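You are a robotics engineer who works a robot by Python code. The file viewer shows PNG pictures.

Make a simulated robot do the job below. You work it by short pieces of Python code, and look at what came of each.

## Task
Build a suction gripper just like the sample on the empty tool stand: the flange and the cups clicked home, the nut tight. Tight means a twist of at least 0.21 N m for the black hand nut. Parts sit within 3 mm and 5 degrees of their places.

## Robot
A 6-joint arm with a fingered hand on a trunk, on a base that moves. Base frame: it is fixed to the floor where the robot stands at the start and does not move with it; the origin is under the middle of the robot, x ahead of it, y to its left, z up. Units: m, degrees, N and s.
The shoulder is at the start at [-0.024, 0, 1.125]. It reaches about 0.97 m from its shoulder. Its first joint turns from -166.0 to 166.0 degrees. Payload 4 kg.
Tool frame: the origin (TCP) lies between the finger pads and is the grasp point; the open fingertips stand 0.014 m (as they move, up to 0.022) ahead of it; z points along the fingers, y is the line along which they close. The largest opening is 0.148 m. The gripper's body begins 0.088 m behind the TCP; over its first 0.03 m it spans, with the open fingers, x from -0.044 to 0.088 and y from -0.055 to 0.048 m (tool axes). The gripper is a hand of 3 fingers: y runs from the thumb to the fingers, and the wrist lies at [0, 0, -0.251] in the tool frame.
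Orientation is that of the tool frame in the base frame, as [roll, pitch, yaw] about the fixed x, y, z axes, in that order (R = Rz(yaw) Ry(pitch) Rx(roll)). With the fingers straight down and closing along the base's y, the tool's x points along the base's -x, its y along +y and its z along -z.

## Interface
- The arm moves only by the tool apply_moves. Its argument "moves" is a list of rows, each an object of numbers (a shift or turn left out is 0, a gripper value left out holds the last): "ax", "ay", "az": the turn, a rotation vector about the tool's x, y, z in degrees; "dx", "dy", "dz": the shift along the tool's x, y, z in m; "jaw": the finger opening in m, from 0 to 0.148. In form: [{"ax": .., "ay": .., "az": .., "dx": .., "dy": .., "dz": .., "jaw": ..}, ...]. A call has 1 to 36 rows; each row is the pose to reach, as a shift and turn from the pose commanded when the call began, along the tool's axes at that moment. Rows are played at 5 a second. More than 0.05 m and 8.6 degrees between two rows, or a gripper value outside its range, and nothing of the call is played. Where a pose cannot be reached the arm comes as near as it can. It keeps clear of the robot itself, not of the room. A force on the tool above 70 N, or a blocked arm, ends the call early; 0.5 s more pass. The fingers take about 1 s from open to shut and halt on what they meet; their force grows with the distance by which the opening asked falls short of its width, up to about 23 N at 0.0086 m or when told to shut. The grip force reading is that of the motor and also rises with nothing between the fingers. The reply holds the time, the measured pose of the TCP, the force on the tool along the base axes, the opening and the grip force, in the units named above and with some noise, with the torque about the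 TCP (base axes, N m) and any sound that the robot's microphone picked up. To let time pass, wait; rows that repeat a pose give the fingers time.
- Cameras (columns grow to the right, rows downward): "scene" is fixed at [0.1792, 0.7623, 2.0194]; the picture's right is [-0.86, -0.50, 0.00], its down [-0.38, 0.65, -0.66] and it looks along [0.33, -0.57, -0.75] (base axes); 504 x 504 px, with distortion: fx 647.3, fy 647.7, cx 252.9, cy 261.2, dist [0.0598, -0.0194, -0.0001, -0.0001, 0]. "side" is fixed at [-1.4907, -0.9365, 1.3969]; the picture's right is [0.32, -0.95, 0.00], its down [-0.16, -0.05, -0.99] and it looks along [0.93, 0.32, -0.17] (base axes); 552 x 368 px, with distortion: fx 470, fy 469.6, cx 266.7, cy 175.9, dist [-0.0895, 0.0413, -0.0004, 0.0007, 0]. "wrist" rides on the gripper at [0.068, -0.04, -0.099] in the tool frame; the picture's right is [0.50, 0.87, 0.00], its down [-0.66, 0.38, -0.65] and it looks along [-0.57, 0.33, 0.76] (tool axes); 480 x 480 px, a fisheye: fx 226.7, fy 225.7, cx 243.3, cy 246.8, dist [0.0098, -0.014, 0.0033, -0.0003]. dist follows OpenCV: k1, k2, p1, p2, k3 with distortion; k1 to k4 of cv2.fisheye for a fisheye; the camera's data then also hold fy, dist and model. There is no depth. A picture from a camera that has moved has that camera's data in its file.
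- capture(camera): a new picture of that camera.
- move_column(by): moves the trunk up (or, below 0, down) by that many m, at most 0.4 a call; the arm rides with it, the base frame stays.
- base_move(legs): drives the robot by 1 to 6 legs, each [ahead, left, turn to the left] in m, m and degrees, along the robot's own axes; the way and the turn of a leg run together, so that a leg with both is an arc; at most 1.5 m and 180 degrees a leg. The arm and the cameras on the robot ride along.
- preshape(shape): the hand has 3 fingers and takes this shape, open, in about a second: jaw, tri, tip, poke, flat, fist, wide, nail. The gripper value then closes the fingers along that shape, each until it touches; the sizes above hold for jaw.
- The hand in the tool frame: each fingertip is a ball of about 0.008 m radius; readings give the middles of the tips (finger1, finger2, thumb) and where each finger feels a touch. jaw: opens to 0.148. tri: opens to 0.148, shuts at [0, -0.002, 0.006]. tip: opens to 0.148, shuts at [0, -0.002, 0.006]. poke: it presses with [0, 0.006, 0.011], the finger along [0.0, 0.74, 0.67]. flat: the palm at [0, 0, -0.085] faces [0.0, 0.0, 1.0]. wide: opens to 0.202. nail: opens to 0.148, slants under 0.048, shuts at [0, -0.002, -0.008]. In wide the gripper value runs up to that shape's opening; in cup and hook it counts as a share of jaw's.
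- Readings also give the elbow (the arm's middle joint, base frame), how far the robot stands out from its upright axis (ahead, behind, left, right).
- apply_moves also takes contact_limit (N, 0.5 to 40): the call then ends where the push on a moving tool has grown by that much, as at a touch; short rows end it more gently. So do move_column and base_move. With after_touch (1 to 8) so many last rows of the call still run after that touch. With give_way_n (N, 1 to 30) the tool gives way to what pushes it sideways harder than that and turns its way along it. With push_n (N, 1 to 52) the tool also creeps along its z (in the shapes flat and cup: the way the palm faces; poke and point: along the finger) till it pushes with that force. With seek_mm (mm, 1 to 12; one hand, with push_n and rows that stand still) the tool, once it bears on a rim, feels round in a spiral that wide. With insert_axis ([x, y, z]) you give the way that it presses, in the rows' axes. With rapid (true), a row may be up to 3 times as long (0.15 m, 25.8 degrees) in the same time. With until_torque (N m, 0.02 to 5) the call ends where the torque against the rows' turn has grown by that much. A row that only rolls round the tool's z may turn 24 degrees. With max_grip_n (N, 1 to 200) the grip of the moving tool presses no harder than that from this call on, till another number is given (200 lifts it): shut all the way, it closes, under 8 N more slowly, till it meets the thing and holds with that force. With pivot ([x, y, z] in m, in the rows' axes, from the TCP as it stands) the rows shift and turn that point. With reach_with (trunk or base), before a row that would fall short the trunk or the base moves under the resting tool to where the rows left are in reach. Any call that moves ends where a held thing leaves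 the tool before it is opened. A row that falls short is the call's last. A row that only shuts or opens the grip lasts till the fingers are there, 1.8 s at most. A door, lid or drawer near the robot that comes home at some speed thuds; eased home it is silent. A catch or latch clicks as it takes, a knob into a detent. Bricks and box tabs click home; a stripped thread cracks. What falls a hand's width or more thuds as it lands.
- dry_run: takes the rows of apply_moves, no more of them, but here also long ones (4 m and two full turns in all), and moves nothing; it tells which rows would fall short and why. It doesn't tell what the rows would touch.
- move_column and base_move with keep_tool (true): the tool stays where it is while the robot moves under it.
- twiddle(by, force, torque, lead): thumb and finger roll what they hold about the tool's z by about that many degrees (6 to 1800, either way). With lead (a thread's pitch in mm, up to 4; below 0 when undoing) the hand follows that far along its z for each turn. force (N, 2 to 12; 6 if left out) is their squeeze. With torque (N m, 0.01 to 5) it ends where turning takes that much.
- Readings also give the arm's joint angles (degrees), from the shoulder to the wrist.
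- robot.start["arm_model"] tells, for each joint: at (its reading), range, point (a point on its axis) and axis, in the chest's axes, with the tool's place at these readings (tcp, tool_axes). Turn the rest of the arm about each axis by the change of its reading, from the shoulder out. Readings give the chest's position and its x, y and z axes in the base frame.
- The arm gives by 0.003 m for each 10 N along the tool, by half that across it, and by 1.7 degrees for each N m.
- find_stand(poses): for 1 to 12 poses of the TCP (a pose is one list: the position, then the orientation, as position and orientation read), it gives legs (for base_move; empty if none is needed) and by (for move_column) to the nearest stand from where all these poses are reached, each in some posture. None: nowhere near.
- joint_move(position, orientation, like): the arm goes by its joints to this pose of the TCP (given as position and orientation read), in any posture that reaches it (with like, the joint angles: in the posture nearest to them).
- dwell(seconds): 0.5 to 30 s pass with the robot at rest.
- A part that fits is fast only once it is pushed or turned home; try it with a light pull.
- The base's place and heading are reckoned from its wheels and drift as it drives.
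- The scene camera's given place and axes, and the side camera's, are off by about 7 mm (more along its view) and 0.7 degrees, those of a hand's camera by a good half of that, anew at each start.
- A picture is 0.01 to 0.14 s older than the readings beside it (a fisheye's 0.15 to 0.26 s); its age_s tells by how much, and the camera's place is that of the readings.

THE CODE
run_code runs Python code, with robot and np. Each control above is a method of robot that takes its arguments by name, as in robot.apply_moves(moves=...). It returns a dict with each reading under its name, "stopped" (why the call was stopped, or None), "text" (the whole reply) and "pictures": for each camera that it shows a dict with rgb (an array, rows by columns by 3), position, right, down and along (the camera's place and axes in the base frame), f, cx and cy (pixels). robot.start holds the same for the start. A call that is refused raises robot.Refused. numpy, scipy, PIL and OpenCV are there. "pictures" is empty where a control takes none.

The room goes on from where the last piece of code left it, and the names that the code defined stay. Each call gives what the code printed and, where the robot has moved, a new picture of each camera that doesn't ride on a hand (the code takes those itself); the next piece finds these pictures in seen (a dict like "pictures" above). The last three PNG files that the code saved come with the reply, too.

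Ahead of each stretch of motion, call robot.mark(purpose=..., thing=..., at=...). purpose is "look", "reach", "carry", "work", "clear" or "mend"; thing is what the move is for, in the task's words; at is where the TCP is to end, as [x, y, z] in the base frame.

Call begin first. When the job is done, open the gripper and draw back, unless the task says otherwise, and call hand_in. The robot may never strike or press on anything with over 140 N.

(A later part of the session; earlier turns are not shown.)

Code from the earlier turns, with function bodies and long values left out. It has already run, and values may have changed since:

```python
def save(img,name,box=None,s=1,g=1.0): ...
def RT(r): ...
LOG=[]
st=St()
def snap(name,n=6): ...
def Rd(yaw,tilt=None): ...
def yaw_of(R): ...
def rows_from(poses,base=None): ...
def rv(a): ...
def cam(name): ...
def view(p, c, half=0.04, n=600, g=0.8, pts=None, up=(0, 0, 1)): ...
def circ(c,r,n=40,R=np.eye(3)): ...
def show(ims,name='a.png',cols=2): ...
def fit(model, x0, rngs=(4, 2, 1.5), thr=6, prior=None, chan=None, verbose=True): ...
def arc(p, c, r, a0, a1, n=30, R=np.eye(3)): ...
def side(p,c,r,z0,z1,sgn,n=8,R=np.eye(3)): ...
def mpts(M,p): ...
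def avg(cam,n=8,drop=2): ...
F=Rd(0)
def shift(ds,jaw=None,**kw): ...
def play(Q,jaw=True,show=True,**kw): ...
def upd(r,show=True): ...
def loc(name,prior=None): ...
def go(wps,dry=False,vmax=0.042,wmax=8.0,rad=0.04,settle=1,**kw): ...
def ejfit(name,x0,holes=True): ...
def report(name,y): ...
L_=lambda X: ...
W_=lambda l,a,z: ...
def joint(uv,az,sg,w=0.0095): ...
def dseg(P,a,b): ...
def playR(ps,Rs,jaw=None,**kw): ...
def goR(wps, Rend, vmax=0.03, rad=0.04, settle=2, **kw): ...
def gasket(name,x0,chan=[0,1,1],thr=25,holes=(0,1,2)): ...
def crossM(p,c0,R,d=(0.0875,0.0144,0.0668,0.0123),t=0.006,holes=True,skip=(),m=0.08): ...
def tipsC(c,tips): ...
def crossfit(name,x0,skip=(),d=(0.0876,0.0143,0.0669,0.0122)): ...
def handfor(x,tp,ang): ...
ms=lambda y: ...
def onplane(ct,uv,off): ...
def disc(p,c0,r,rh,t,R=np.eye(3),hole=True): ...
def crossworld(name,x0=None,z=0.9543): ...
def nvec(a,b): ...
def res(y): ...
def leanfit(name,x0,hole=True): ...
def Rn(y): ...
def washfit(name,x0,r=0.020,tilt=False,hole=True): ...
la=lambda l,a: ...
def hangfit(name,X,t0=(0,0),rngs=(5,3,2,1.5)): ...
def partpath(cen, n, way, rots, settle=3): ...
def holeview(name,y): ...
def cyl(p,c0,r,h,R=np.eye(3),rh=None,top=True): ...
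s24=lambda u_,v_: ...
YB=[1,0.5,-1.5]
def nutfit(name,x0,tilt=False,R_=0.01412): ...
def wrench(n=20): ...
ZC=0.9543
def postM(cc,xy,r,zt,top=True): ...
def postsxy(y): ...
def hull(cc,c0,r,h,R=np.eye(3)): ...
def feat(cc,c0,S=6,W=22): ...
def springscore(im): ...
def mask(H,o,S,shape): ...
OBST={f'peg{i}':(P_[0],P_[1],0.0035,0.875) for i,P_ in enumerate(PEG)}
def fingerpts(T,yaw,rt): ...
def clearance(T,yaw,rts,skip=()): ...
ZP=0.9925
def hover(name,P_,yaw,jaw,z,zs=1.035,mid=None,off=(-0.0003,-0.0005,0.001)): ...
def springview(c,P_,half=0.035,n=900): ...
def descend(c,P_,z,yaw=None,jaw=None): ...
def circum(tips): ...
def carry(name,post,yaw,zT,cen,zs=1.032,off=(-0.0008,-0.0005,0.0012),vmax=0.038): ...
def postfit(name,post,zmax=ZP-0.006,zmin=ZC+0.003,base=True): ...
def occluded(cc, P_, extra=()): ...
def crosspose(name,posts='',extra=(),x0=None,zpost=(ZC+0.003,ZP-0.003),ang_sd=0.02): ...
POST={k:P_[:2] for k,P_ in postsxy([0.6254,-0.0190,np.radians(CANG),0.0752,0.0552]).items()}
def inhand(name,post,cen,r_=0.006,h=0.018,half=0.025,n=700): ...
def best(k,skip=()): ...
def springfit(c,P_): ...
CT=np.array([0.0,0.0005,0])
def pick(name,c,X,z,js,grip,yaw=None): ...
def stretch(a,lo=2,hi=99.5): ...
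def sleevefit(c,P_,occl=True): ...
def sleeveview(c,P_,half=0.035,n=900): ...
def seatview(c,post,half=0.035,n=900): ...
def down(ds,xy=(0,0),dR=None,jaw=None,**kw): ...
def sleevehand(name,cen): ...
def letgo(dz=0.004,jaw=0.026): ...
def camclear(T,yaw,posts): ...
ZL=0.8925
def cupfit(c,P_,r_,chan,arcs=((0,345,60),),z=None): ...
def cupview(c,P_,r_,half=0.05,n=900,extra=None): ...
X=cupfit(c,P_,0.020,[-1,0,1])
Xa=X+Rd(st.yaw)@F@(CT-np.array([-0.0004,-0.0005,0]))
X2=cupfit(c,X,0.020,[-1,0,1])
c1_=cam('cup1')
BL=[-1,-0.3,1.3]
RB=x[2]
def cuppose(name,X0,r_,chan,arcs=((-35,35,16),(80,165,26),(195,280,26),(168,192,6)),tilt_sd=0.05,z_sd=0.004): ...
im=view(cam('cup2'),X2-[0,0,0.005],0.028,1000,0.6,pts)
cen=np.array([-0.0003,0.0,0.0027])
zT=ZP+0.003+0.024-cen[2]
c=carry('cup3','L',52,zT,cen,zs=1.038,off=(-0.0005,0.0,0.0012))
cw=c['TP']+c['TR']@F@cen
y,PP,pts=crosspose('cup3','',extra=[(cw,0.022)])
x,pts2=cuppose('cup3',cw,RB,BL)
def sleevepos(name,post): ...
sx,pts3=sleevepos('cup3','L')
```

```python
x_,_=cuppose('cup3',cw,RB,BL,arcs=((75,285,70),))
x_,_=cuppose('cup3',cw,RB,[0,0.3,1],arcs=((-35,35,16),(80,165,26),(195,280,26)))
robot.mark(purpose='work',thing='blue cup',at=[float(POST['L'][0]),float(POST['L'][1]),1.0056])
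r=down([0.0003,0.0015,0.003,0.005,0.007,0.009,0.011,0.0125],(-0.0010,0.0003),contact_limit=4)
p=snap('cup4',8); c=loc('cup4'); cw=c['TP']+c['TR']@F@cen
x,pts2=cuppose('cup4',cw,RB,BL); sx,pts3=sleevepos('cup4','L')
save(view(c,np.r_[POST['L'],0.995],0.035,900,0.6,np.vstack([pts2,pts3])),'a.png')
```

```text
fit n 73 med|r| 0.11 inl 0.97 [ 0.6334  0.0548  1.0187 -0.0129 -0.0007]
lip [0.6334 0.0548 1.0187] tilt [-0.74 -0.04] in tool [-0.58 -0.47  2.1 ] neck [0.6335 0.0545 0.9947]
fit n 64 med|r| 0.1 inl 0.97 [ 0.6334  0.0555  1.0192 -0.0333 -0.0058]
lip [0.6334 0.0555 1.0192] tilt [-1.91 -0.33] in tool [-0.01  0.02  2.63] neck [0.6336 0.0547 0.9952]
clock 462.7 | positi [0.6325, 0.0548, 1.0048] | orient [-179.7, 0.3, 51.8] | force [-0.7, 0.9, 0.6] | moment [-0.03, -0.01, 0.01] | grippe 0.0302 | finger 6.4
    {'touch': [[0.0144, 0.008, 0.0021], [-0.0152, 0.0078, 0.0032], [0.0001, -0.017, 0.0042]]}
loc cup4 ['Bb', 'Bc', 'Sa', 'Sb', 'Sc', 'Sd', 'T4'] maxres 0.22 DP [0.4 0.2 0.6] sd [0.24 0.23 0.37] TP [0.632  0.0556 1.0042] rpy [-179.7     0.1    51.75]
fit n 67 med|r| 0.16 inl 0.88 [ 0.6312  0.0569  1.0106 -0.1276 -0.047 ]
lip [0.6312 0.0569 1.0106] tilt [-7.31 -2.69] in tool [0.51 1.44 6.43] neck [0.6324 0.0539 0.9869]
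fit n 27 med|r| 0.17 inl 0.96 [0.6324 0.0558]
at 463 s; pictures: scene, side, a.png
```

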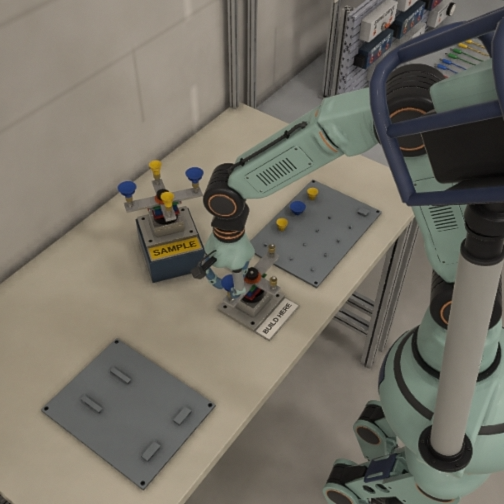

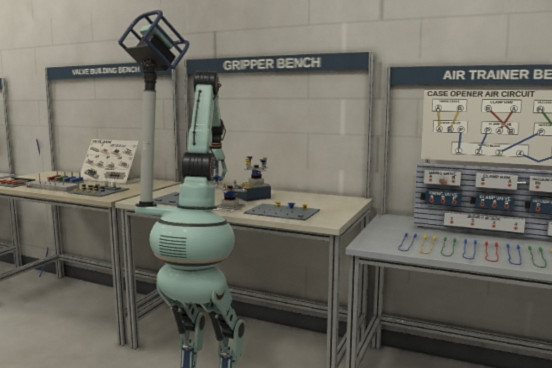

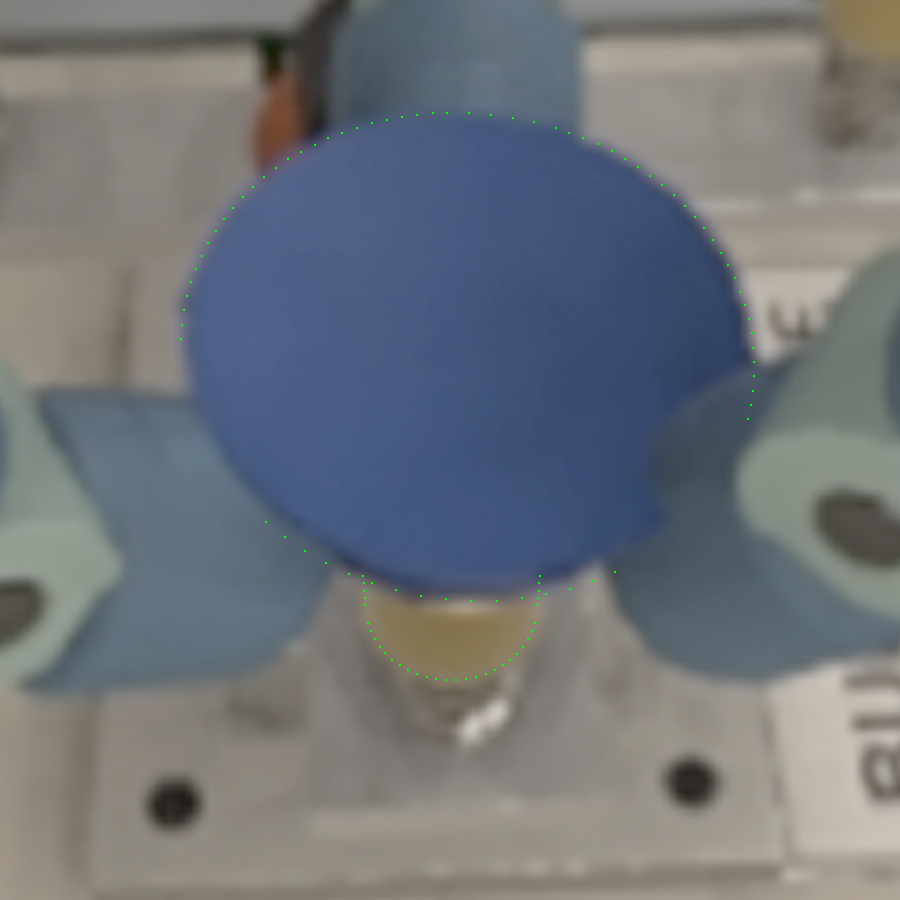

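```python
x,pts2=cuppose('cup4',np.array([0.6318,0.056,1.011]),RB,BL,arcs=((100,315,80),),tilt_sd=0.2)
x1,pts3=cuppose('cup4',np.array([0.6318,0.056,1.011]),RB,[0,0.3,1],arcs=((100,315,80),(-45,25,24)),tilt_sd=0.2)
sc=avg('scene',12); sd=avg('side',12)
a=stretch(view(c,np.r_[POST['L'],1.003],0.028,700,0.6,pts2),0.5,99.8); b=stretch(view(c,np.r_[POST['L'],1.003],0.028,700,0.6,pts3),0.5,99.8)
show([a,b,view(sc,np.r_[POST['L'],1.0],0.06,700,0.7),view(sd,np.r_[POST['L'],1.0],0.08,700,0.7)]); print(circum(st.r['fingertips']),st.r['fingertips'])
```

```text
fit n 83 med|r| 0.1 inl 0.99 [ 0.631   0.0555  1.0103 -0.0662 -0.0558]
lip [0.631  0.0555 1.0103] tilt [-3.79 -3.2 ] in tool [-0.78  0.75  6.09] neck [0.6323 0.0539 0.9864]
fit n 92 med|r| 0.15 inl 0.9 [ 0.631   0.0566  1.0111 -0.0823 -0.0613]
lip [0.631  0.0566 1.0111] tilt [-4.72 -3.51] in tool [0.11 1.41 6.92] neck [0.6325 0.0546 0.9873]
(array([-0.0003, -0.0001]), np.float64(0.019966945674716317), np.float64(-0.004733333333333333)) [[0.0171, 0.0099, 0.004], [-0.0173, 0.0105, 0.0048], [0.0, -0.0199, 0.0054]]
at 463 s; pictures: a.png
```

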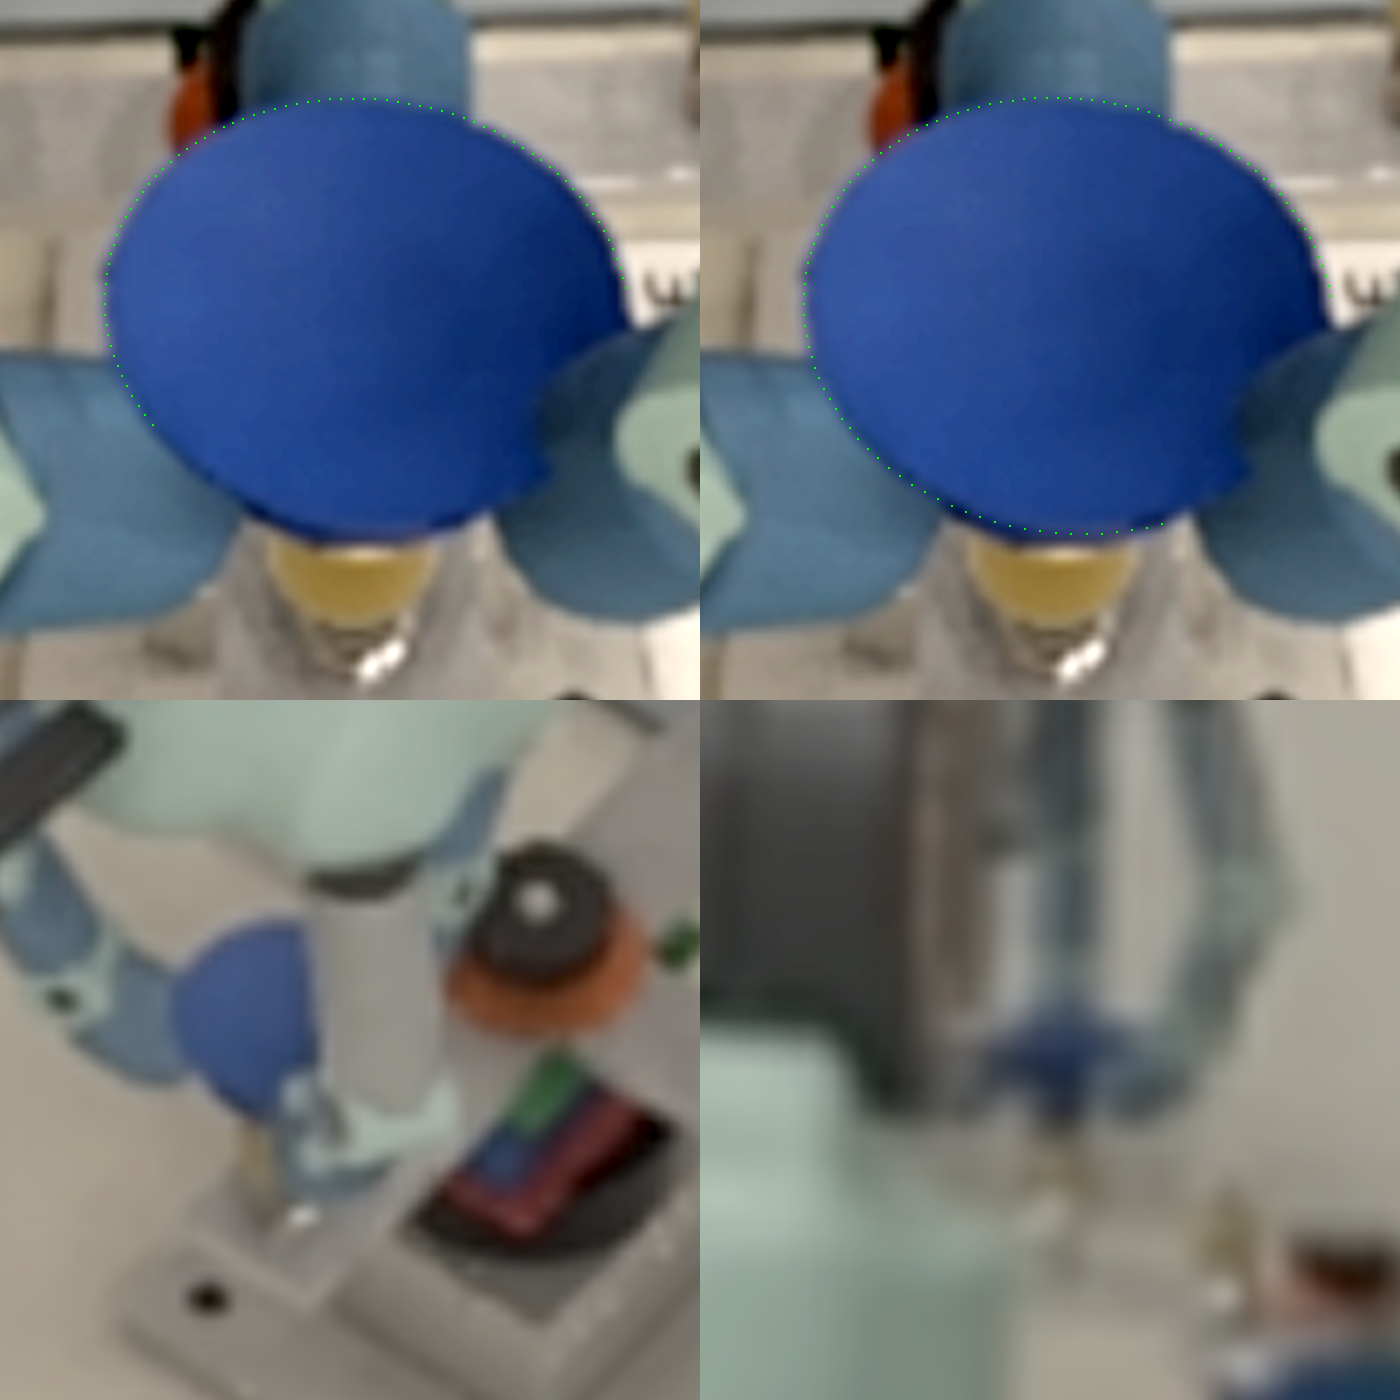

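```python
def overtop(post,c,jopen,ztop=1.030,jshut=0.008,ct=(0,0.0005,0)):
    p0=st.cmd[0].copy(); y0=st.yaw; off=p0-c['TP']
    T=np.r_[POST[post],ztop]-Rd(y0)@F@np.array(ct)+off
    dz=T[2]-p0[2]
    Q=np.array([[*p0,y0,(st.r['gripper_width']+jopen)/2+0.003],[*(p0+[0,0,0.002]),y0,jopen],[*(p0+[0,0,0.45*dz]),y0,jopen],[*(p0+[0,0,0.9*dz]),y0,jopen],[*T,y0,jopen-0.006],[*T,y0,(jopen+jshut)/2],[*T,y0,jshut],[*T,y0,jshut]])
    return play(Q,max_grip_n=12)
robot.mark(purpose='work',thing='blue cup',at=[float(POST['L'][0]),float(POST['L'][1]),1.022])
r=overtop('L',c,0.048,ztop=1.031)
p=snap('cup5',8); c=loc('cup5'); print(circum(r['fingertips']))
save(view(c,np.r_[POST['L'],1.003],0.04,900,0.6,circ(np.r_[POST['L'],1.0083],0.02,48)),'a.png')
```

```text
clock 466.7 | positi [0.6328, 0.0546, 1.0308] | orient [-179.7, 0.3, 51.8] | force [-0.9, -1.0, 0.0] | moment [0.02, 0.04, -0.01] | grippe 0.0102 | finger 0.2
    {'mean force': [-0.1, 0.11, -0.2]}
loc cup5 ['Bb', 'Bc', 'Sa', 'Sb', 'Sc', 'Sd', 'T4'] maxres 0.65 DP [-0.5 -0.1 -0.5] sd [0.32 0.32 0.43] TP [0.6325 0.0545 1.0298] rpy [-179.74    0.17   51.8 ]
(array([0.    , 0.0019]), np.float64(0.007509145956134514), np.float64(-0.0026666666666666666))
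at 467 s; pictures: scene, side, a.png
```

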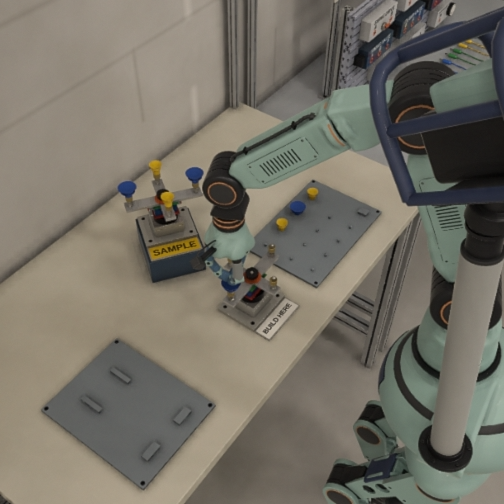

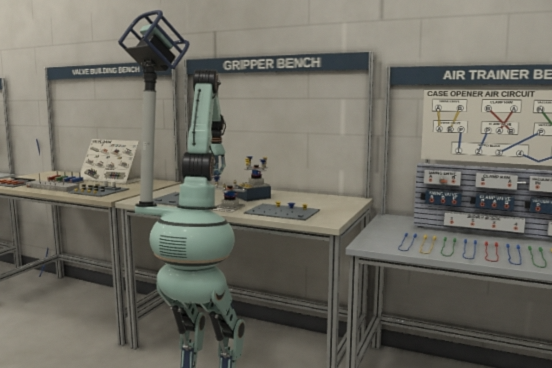

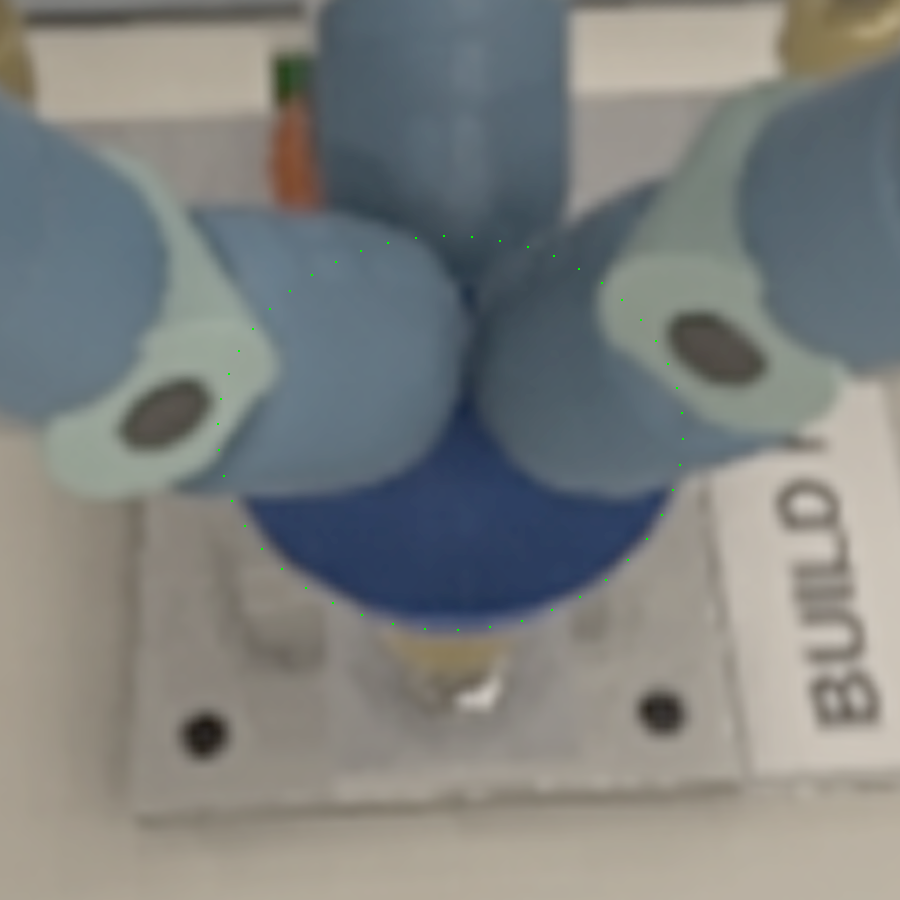

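```python
p0=st.cmd[0].copy(); y0=st.yaw; j=st.jaw
Q=np.array([[*(p0+[0.001,0,-0.003]),y0,j]]*7)
r=play(Q,jaw=False,push_n=15); print(r['text'])
p=snap('cup6',8); c=loc('cup6'); print(circum(r['fingertips']))
save(view(c,np.r_[POST['L'],1.003],0.04,900,0.6,circ(np.r_[POST['L'],1.0083],0.02,48)),'a.png')
```

```text
clock 468.6 | positi [0.6348, 0.0568, 1.0198] | orient [-179.8, 0.0, 51.8] | force [-0.2, 5.0, 14.9] | moment [0.08, -0.02, 0.03] | grippe 0.0071 | finger 0.1
    {'mean force': [0.45, 3.38, 11.37], 'touch': [[0.0062, 0.0076, 0.0147], [-0.0066, 0.0039, 0.0145], [-0.0054, -0.0129, 0.0143]], 'heard': 'snap, pop'}
   (commanded pose taken from the reading)
clock: 468.6
position: [0.6348, 0.0568, 1.0198]
orientation: [-179.8, 0.0, 51.8]
force: [-0.2, 5.0, 14.9]
mean force: [0.45, 3.38, 11.37]
moment: [0.08, -0.02, 0.03]
gripper_width: 0.0071
finger_force: 0.1
shape: tip
fingertips: [[0.0099, 0.0048, 0.0054], [-0.0083, 0.004, 0.0046], [0.0, -0.0109, 0.0059]]
touch: [[0.0062, 0.0076, 0.0147], [-0.0066, 0.0039, 0.0145], [-0.0054, -0.0129, 0.0143]]
joint angles: [-16.1, 11.0, 0.0, 112.9, -2.5, 48.9, 55.6]
elbow: [0.3639, -0.0295, 1.4689]
joints allow a turn about the tool's z of: [110.0, -220.0]
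trunk travel left (down, up): [-0.275, 0.042]
robot x, y, heading: [0.2342, -0.057, -0.2]
stands out: [0.453, 0.278, 0.361, 0.26]
chest position: [0.1807, -0.0587, 1.129]
chest axes: [[0.9913, -0.0042, -0.1316], [0.0042, 1.0, -0.0003], [0.1316, -0.0002, 0.9913]]
heard: snap, pop
loc cup6 ['Bb', 'Bc', 'Sa', 'Sb', 'Sc', 'Sd'] maxres 0.11 DP [-0.  -0.7  0.9] sd [0.35 0.33 0.44] TP [0.6348 0.0565 1.0187] rpy [-179.77   -0.1    51.72]
(array([0.001 , 0.0006]), np.float64(0.010379191186709854), np.float64(-0.0053))
at 469 s; pictures: scene, side, a.png
```

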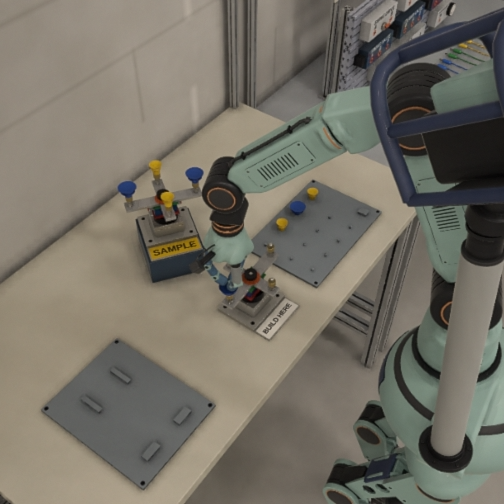

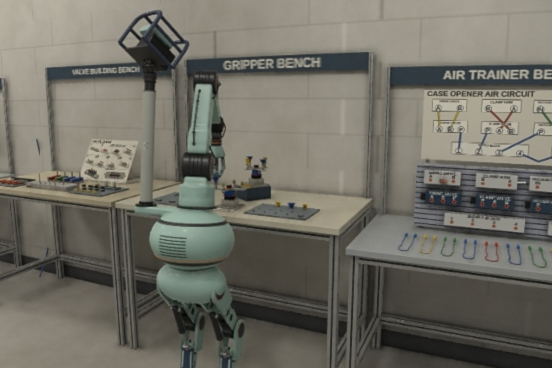

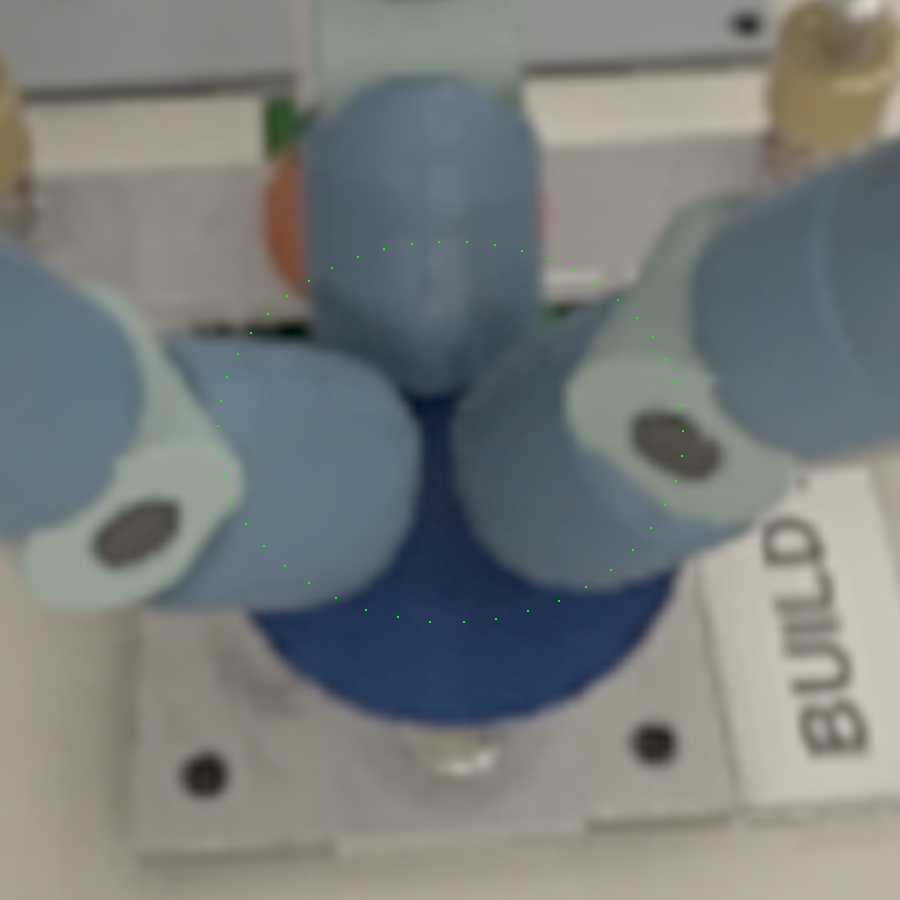

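```python
sc=avg('scene',14); sd=avg('side',14); c=cam('cup6')
show([view(sc,np.r_[0.625,-0.01,0.95],0.11,700,0.7),view(sd,np.r_[0.625,-0.01,0.95],0.13,700,0.7),view(c,np.r_[0.628,0.0,0.95],0.12,700,0.6),view(cam('cup5'),np.r_[0.628,0.0,0.95],0.12,700,0.6)])
print([ (l.get('clock'),l.get('heard'),l.get('force')) for l in LOG if l.get('heard')])
```

```text
[(20.3, 'snap', [-3.2, -2.2, 3.3]), (468.6, 'snap, pop', [-0.2, 5.0, 14.9])]
at 469 s; pictures: a.png
```

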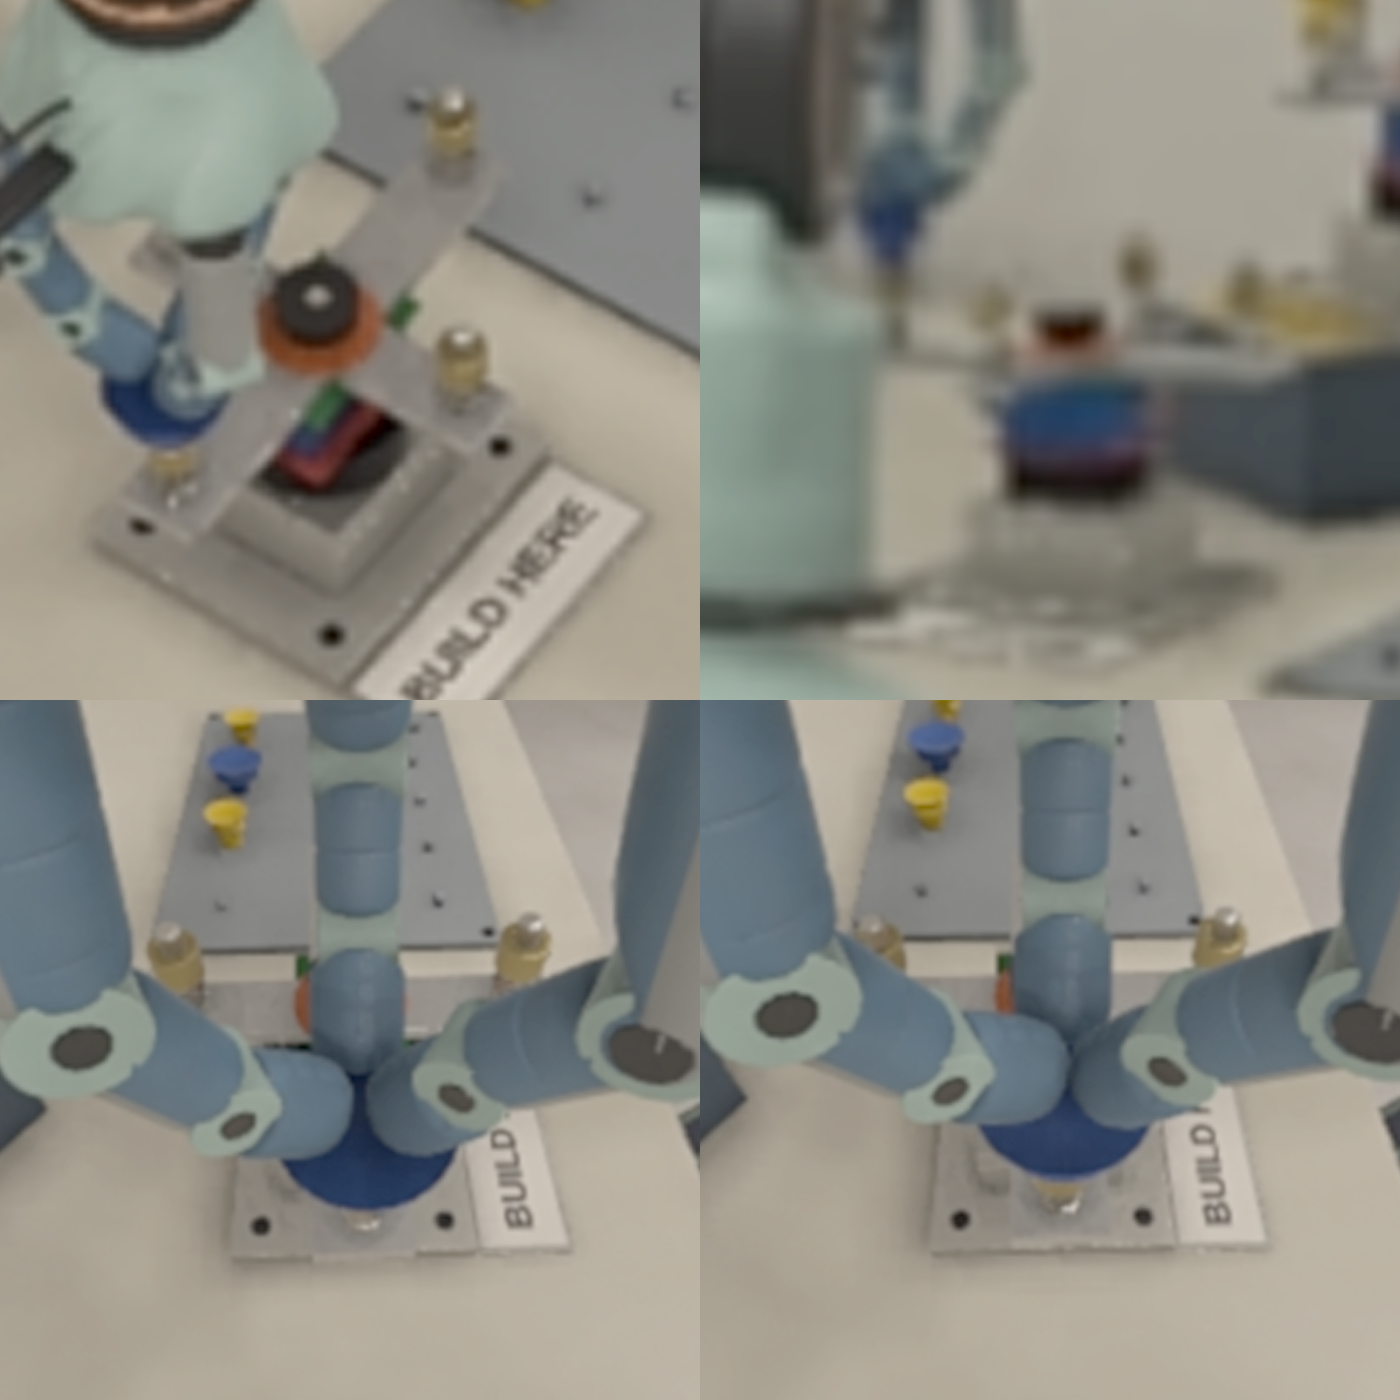

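```python
robot.mark(purpose='mend',thing='flange',at=[0.633,0.054,1.034])
p0=st.cmd[0].copy(); print(p0,st.yaw)
r=shift([[0,-0.0003,0.003],[0,-0.001,0.006],[-0.0005,-0.002,0.009],[-0.001,-0.003,0.013],[-0.001,-0.003,0.017],[-0.001,-0.003,0.018]])
p=snap('cup7',8); c=loc('cup7'); sc7=avg('scene',12)
y,PP,pts=crosspose('cup7','',extra=[(np.r_[POST['L'],1.008],0.022)])
show([view(c,np.r_[POST['L'],1.003],0.04,700,0.6,circ(np.r_[POST['L'],1.0083],0.02,48)),view(c,np.r_[0.628,0.0,ZC],0.09,700,0.6,pts),view(sc7,np.r_[0.625,-0.01,0.95],0.11,700,0.7),view(sc,np.r_[0.625,-0.01,0.95],0.11,700,0.7)])
```

```text
[0.6348 0.0568 1.0198] 51.80000000000001
clock 470.0 | positi [0.6331, 0.0518, 1.0323] | orient [-179.8, 0.4, 51.8] | force [0.1, 0.1, -0.1] | moment [-0.02, 0.01, -0.01] | grippe 0.0093 | finger 0.1
loc cup7 ['Bb', 'Bc', 'Sa', 'Sb', 'Sc', 'Sd'] maxres 0.12 DP [ 0.2  0.8 -1.7] sd [0.37 0.37 0.46] TP [0.6332 0.0519 1.0305] rpy [-179.66    0.22   51.73]
fit n 31 med|r| 0.2 inl 0.84 [ 0.6253 -0.0207  1.4741]
cross [-0.08 -1.93] 84.46
at 470 s; pictures: scene, side, a.png
```

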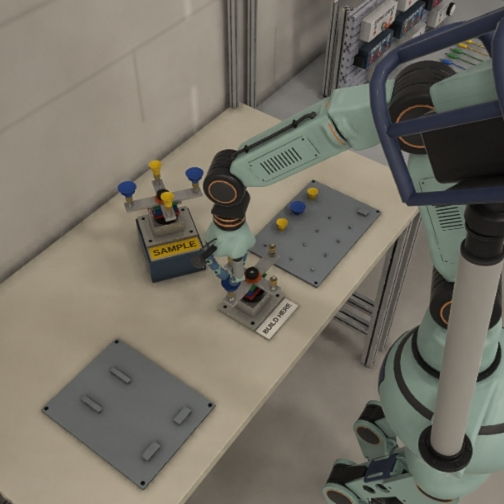

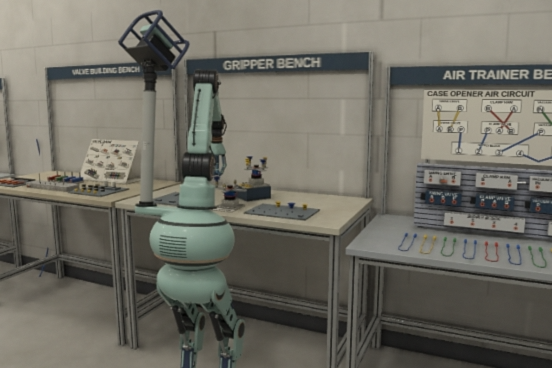

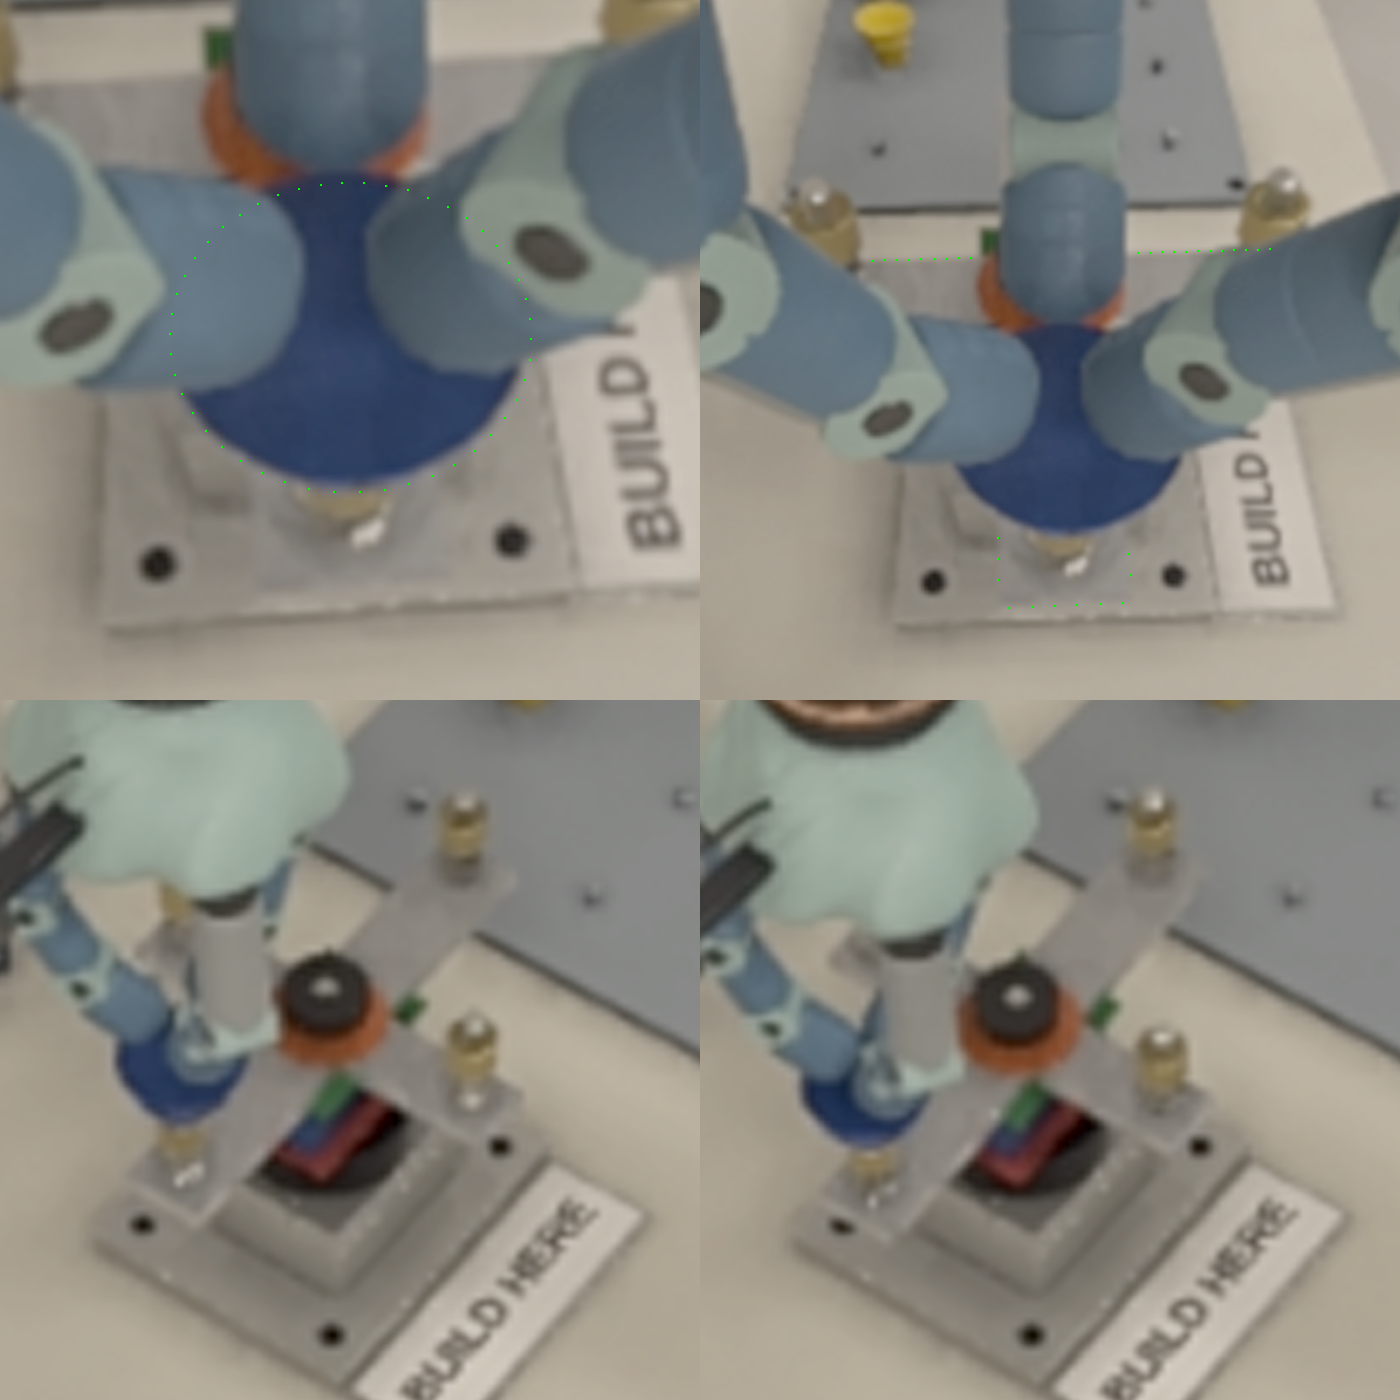

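```python
st.cmd=RT(st.r); st.yaw=yaw_of(st.cmd[1]); print(st.cmd[0],st.yaw)
CEN=np.array([0.6253,-0.0194])
T=np.r_[CEN,0.993]-Rd(52)@F@np.array([0,0.001,0])+[-0.0003,-0.0003,0.001]
robot.mark(purpose='mend',thing='flange',at=[float(T[0]),float(T[1]),0.984])
p0=st.cmd[0]
r=go([(np.r_[p0[:2]+(T-p0)[:2]*0.85,1.033],52,0.004),(np.r_[T[:2],1.005],52,0.004),(T,52,0.004)],vmax=0.03,rad=0.015,settle=3)
p=snap('cup8',8); c=loc('cup8'); print(circum(r['fingertips']))
y,PP,pts=crosspose('cup8','',extra=[(np.r_[POST['L'],1.008],0.022)])
show([view(c,np.r_[CEN,0.97],0.04,700,0.6,circ(np.r_[CEN,0.9705],0.013,48)),view(c,np.r_[0.626,-0.01,ZC],0.11,700,0.6,pts)])
```

```text
[0.6331 0.0518 1.0323] 51.8
clock 471.7 | positi [0.6259, -0.0192, 0.9925] | orient [-180.0, -0.3, 52.3] | force [1.0, 0.9, -0.7] | moment [-0.01, 0.03, 0.03] | grippe 0.0034 | finger 0.0
    {'mean force': [0.19, 0.31, -0.35]}
loc cup8 ['Sa', 'Sd'] maxres 0.04 DP [ 0.3 -1.4 -0.8] sd [1.37 1.03 1.38] TP [ 0.6264 -0.0203  0.992 ] rpy [-179.94   -0.25   52.4 ]
(array([-0.0001, -0.0006]), np.float64(0.01014847519574949), np.float64(-0.0061333333333333335))
fit n 46 med|r| 0.21 inl 0.8 [ 0.6256 -0.0186  1.473 ]
cross [0.2  0.22] 84.4
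at 472 s; pictures: scene, side, a.png
```

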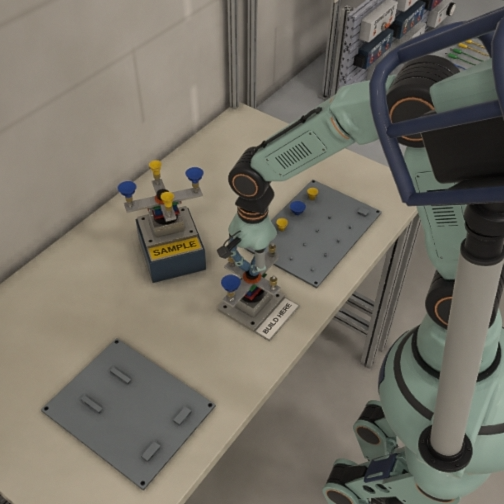

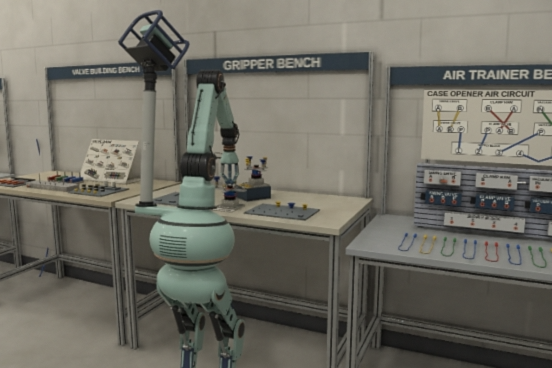

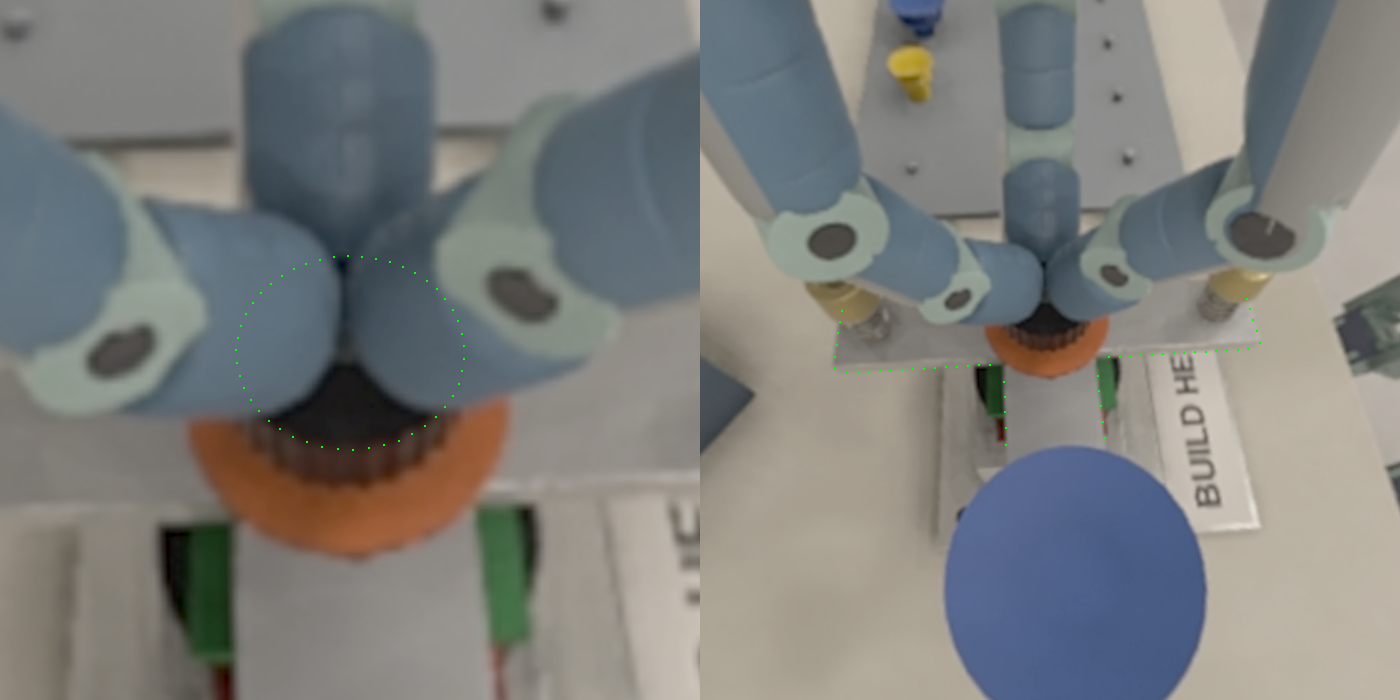

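```python
def press(forces,first=(0,0,0),n0=6,n=3):
    for i,f in enumerate(forces):
        if i==0:
            p0,R0=st.cmd; rows=rows_from([(p0+np.array(first,float),R0,None)]*n0)
        else: rows=[dict(dx=0.0)]*n
        r=robot.apply_moves(moves=rows,push_n=f); upd(r,False)
        print(f,'N:',r['clock'],r['position'],r['force'],r.get('mean force'),r.get('heard'),r['stopped'])
        if r.get('heard') or r['stopped']: break
    st.cmd=RT(r); return r
r=press((4,7,10,14,19,25),first=(0,0.0005,-0.005))
p=snap('cup9',8); c=loc('cup9')
y,PP,pts=crosspose('cup9','',extra=[(np.r_[POST['L'],1.008],0.022)])
show([view(c,np.r_[CEN,0.97],0.04,700,0.6,circ(np.r_[CEN,0.9705],0.013,48)),view(c,np.r_[0.626,-0.01,ZC],0.11,700,0.6,pts)])
```

```text
4 N: 473.1 [0.6262, -0.0197, 0.9838] [0.4, 0.3, 4.2] [0.2, 0.13, 1.95] snap None
PICTURE CHANGED during capture 29.85185185185186
loc cup9 ['Sa', 'Sd'] maxres 0.03 DP [ 0.2 -0.5 -0.3] sd [1.41 1.04 1.34] TP [ 0.6262 -0.0203  0.9835] rpy [179.99  -0.33  52.39]
fit n 48 med|r| 0.22 inl 0.79 [ 0.6256 -0.0205  1.4682]
cross [ 0.17 -1.68] 84.12
at 473 s; pictures: scene, side, a.png
```

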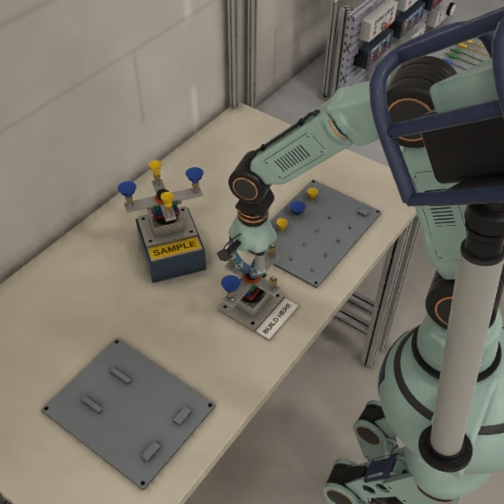

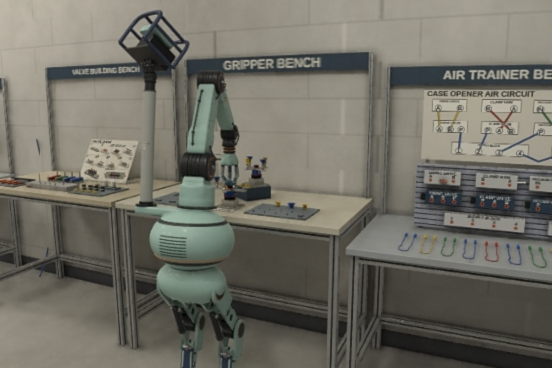

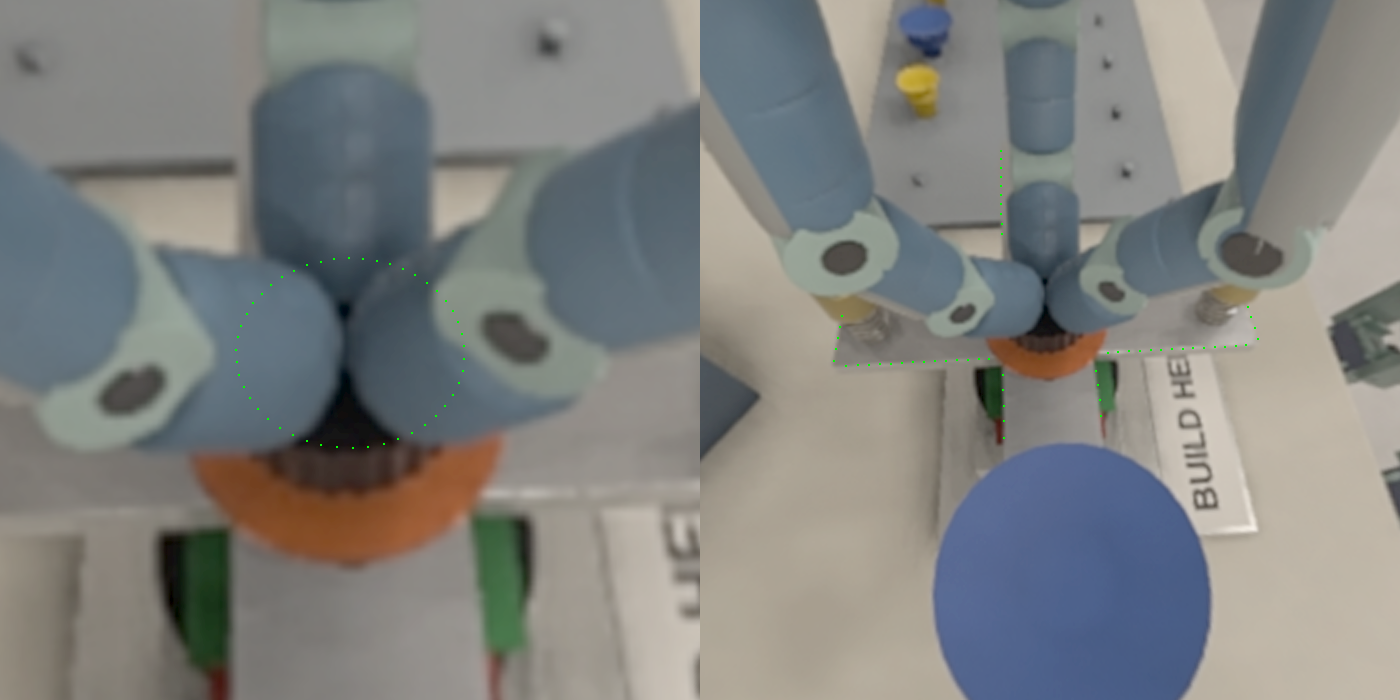

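```python
for nm in ('cup8','cup9'):
    x,pts=cuppose(nm,np.r_[POST['L'],1.0085],RB,BL,arcs=((0,355,90),),tilt_sd=0.05)
p=snap('cup10',10); c=loc('cup10'); x,pts=cuppose('cup10',np.r_[POST['L'],1.0085],RB,BL,arcs=((0,355,90),),tilt_sd=0.05)
y,PP,pts=crosspose('cup10','',extra=[(np.r_[POST['L'],1.008],0.022)]); print(PP)
```

```text
fit n 93 med|r| 0.07 inl 1.0 [0.6329 0.0545 1.0094 0.0007 0.0097]
lip [0.6329 0.0545 1.0094] tilt [0.04 0.56] in tool [63.31 40.46 17.06] neck [0.6327 0.0545 0.9854]
fit n 93 med|r| 0.08 inl 1.0 [ 0.6333  0.0545  1.0086 -0.0026  0.0079]
lip [0.6333 0.0545 1.0086] tilt [-0.15  0.45] in tool [63.77 40.07 24.7 ] neck [0.6331 0.0545 0.9846]
loc cup10 ['Sa', 'Sd'] maxres 0.03 DP [ 0.2 -0.5 -0.3] sd [1.41 1.05 1.34] TP [ 0.6262 -0.0203  0.9835] rpy [179.99  -0.33  52.39]
fit n 93 med|r| 0.08 inl 1.0 [ 0.6333  0.0546  1.0088 -0.0199  0.0079]
lip [0.6333 0.0546 1.0088] tilt [-1.14  0.45] in tool [63.87 40.13 24.92] neck [0.6331 0.0542 0.9848]
fit n 38 med|r| 0.38 inl 0.63 [ 0.6262 -0.0189  1.4907]
cross [ 0.78 -0.12] 85.41
{'L': array([0.6322, 0.056 ]), 'R': array([ 0.6202, -0.0939]), 'F': array([ 0.6812, -0.0233]), 'N': array([ 0.5712, -0.0145])}
at 473 s; pictures: none, as the robot has not moved
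```

```python
POST['L']=np.array([0.6327,0.0551])
def around(post,yaw,jopen,wps0,z=1.0068,off=(-0.0003,-0.0003,0.001)):
    T=np.r_[POST[post],z]-Rd(yaw)@F@np.array([-0.0004,-0.0003,0])+off
    return wps0+[(T+[0,0,0.024],yaw,jopen),(T,yaw,jopen)]
p0=st.cmd[0].copy(); st.yaw=yaw_of(st.cmd[1]); st.jaw=0.004
robot.mark(purpose='reach',thing='blue cup',at=[float(POST['L'][0]),float(POST['L'][1]),1.007])
w=around('L',52,0.048,[(np.r_[p0[:2]+[0.001,0.008],1.034],52,0.016)])
w[1]=(w[1][0]+[0,0,0.004],52,0.048)
r=go(w,vmax=0.03,rad=0.012,settle=2,contact_limit=None) if False else go(w,vmax=0.03,rad=0.012,settle=2)
p=snap('cup11',8); c=loc('cup11'); x,pts=cuppose('cup11',np.r_[POST['L'],1.0085],RB,BL,arcs=((75,285,70),),tilt_sd=0.01); print(circum(r['fingertips']))
save(view(c,np.r_[POST['L'],1.0],0.045,900,0.6,pts),'a.png')
```

```text
clock 475.0 | positi [0.6306, 0.0552, 1.0092] | orient [179.7, -0.2, 51.9] | force [-0.5, 0.9, 0.0] | moment [0.0, -0.01, 0.02] | grippe 0.0477 | finger 0.1
loc cup11 ['Bb', 'Bc', 'Sb', 'Sc', 'T4'] maxres 0.14 DP [-0.8  0.1  1.7] sd [0.26 0.25 0.4 ] TP [0.6324 0.0552 1.0076] rpy [179.83  -0.33  51.84]
fit n 73 med|r| 0.11 inl 1.0 [ 0.6326  0.0541  1.0077 -0.0081 -0.003 ]
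lip [0.6326 0.0541 1.0077] tilt [-0.47 -0.17] in tool [-0.75 -0.8   0.07] neck [0.6327 0.0539 0.9837]
(array([-0.0004,  0.0001]), np.float64(0.03208526899822086), np.float64(-0.006033333333333334))
at 475 s; pictures: scene, side, a.png
```

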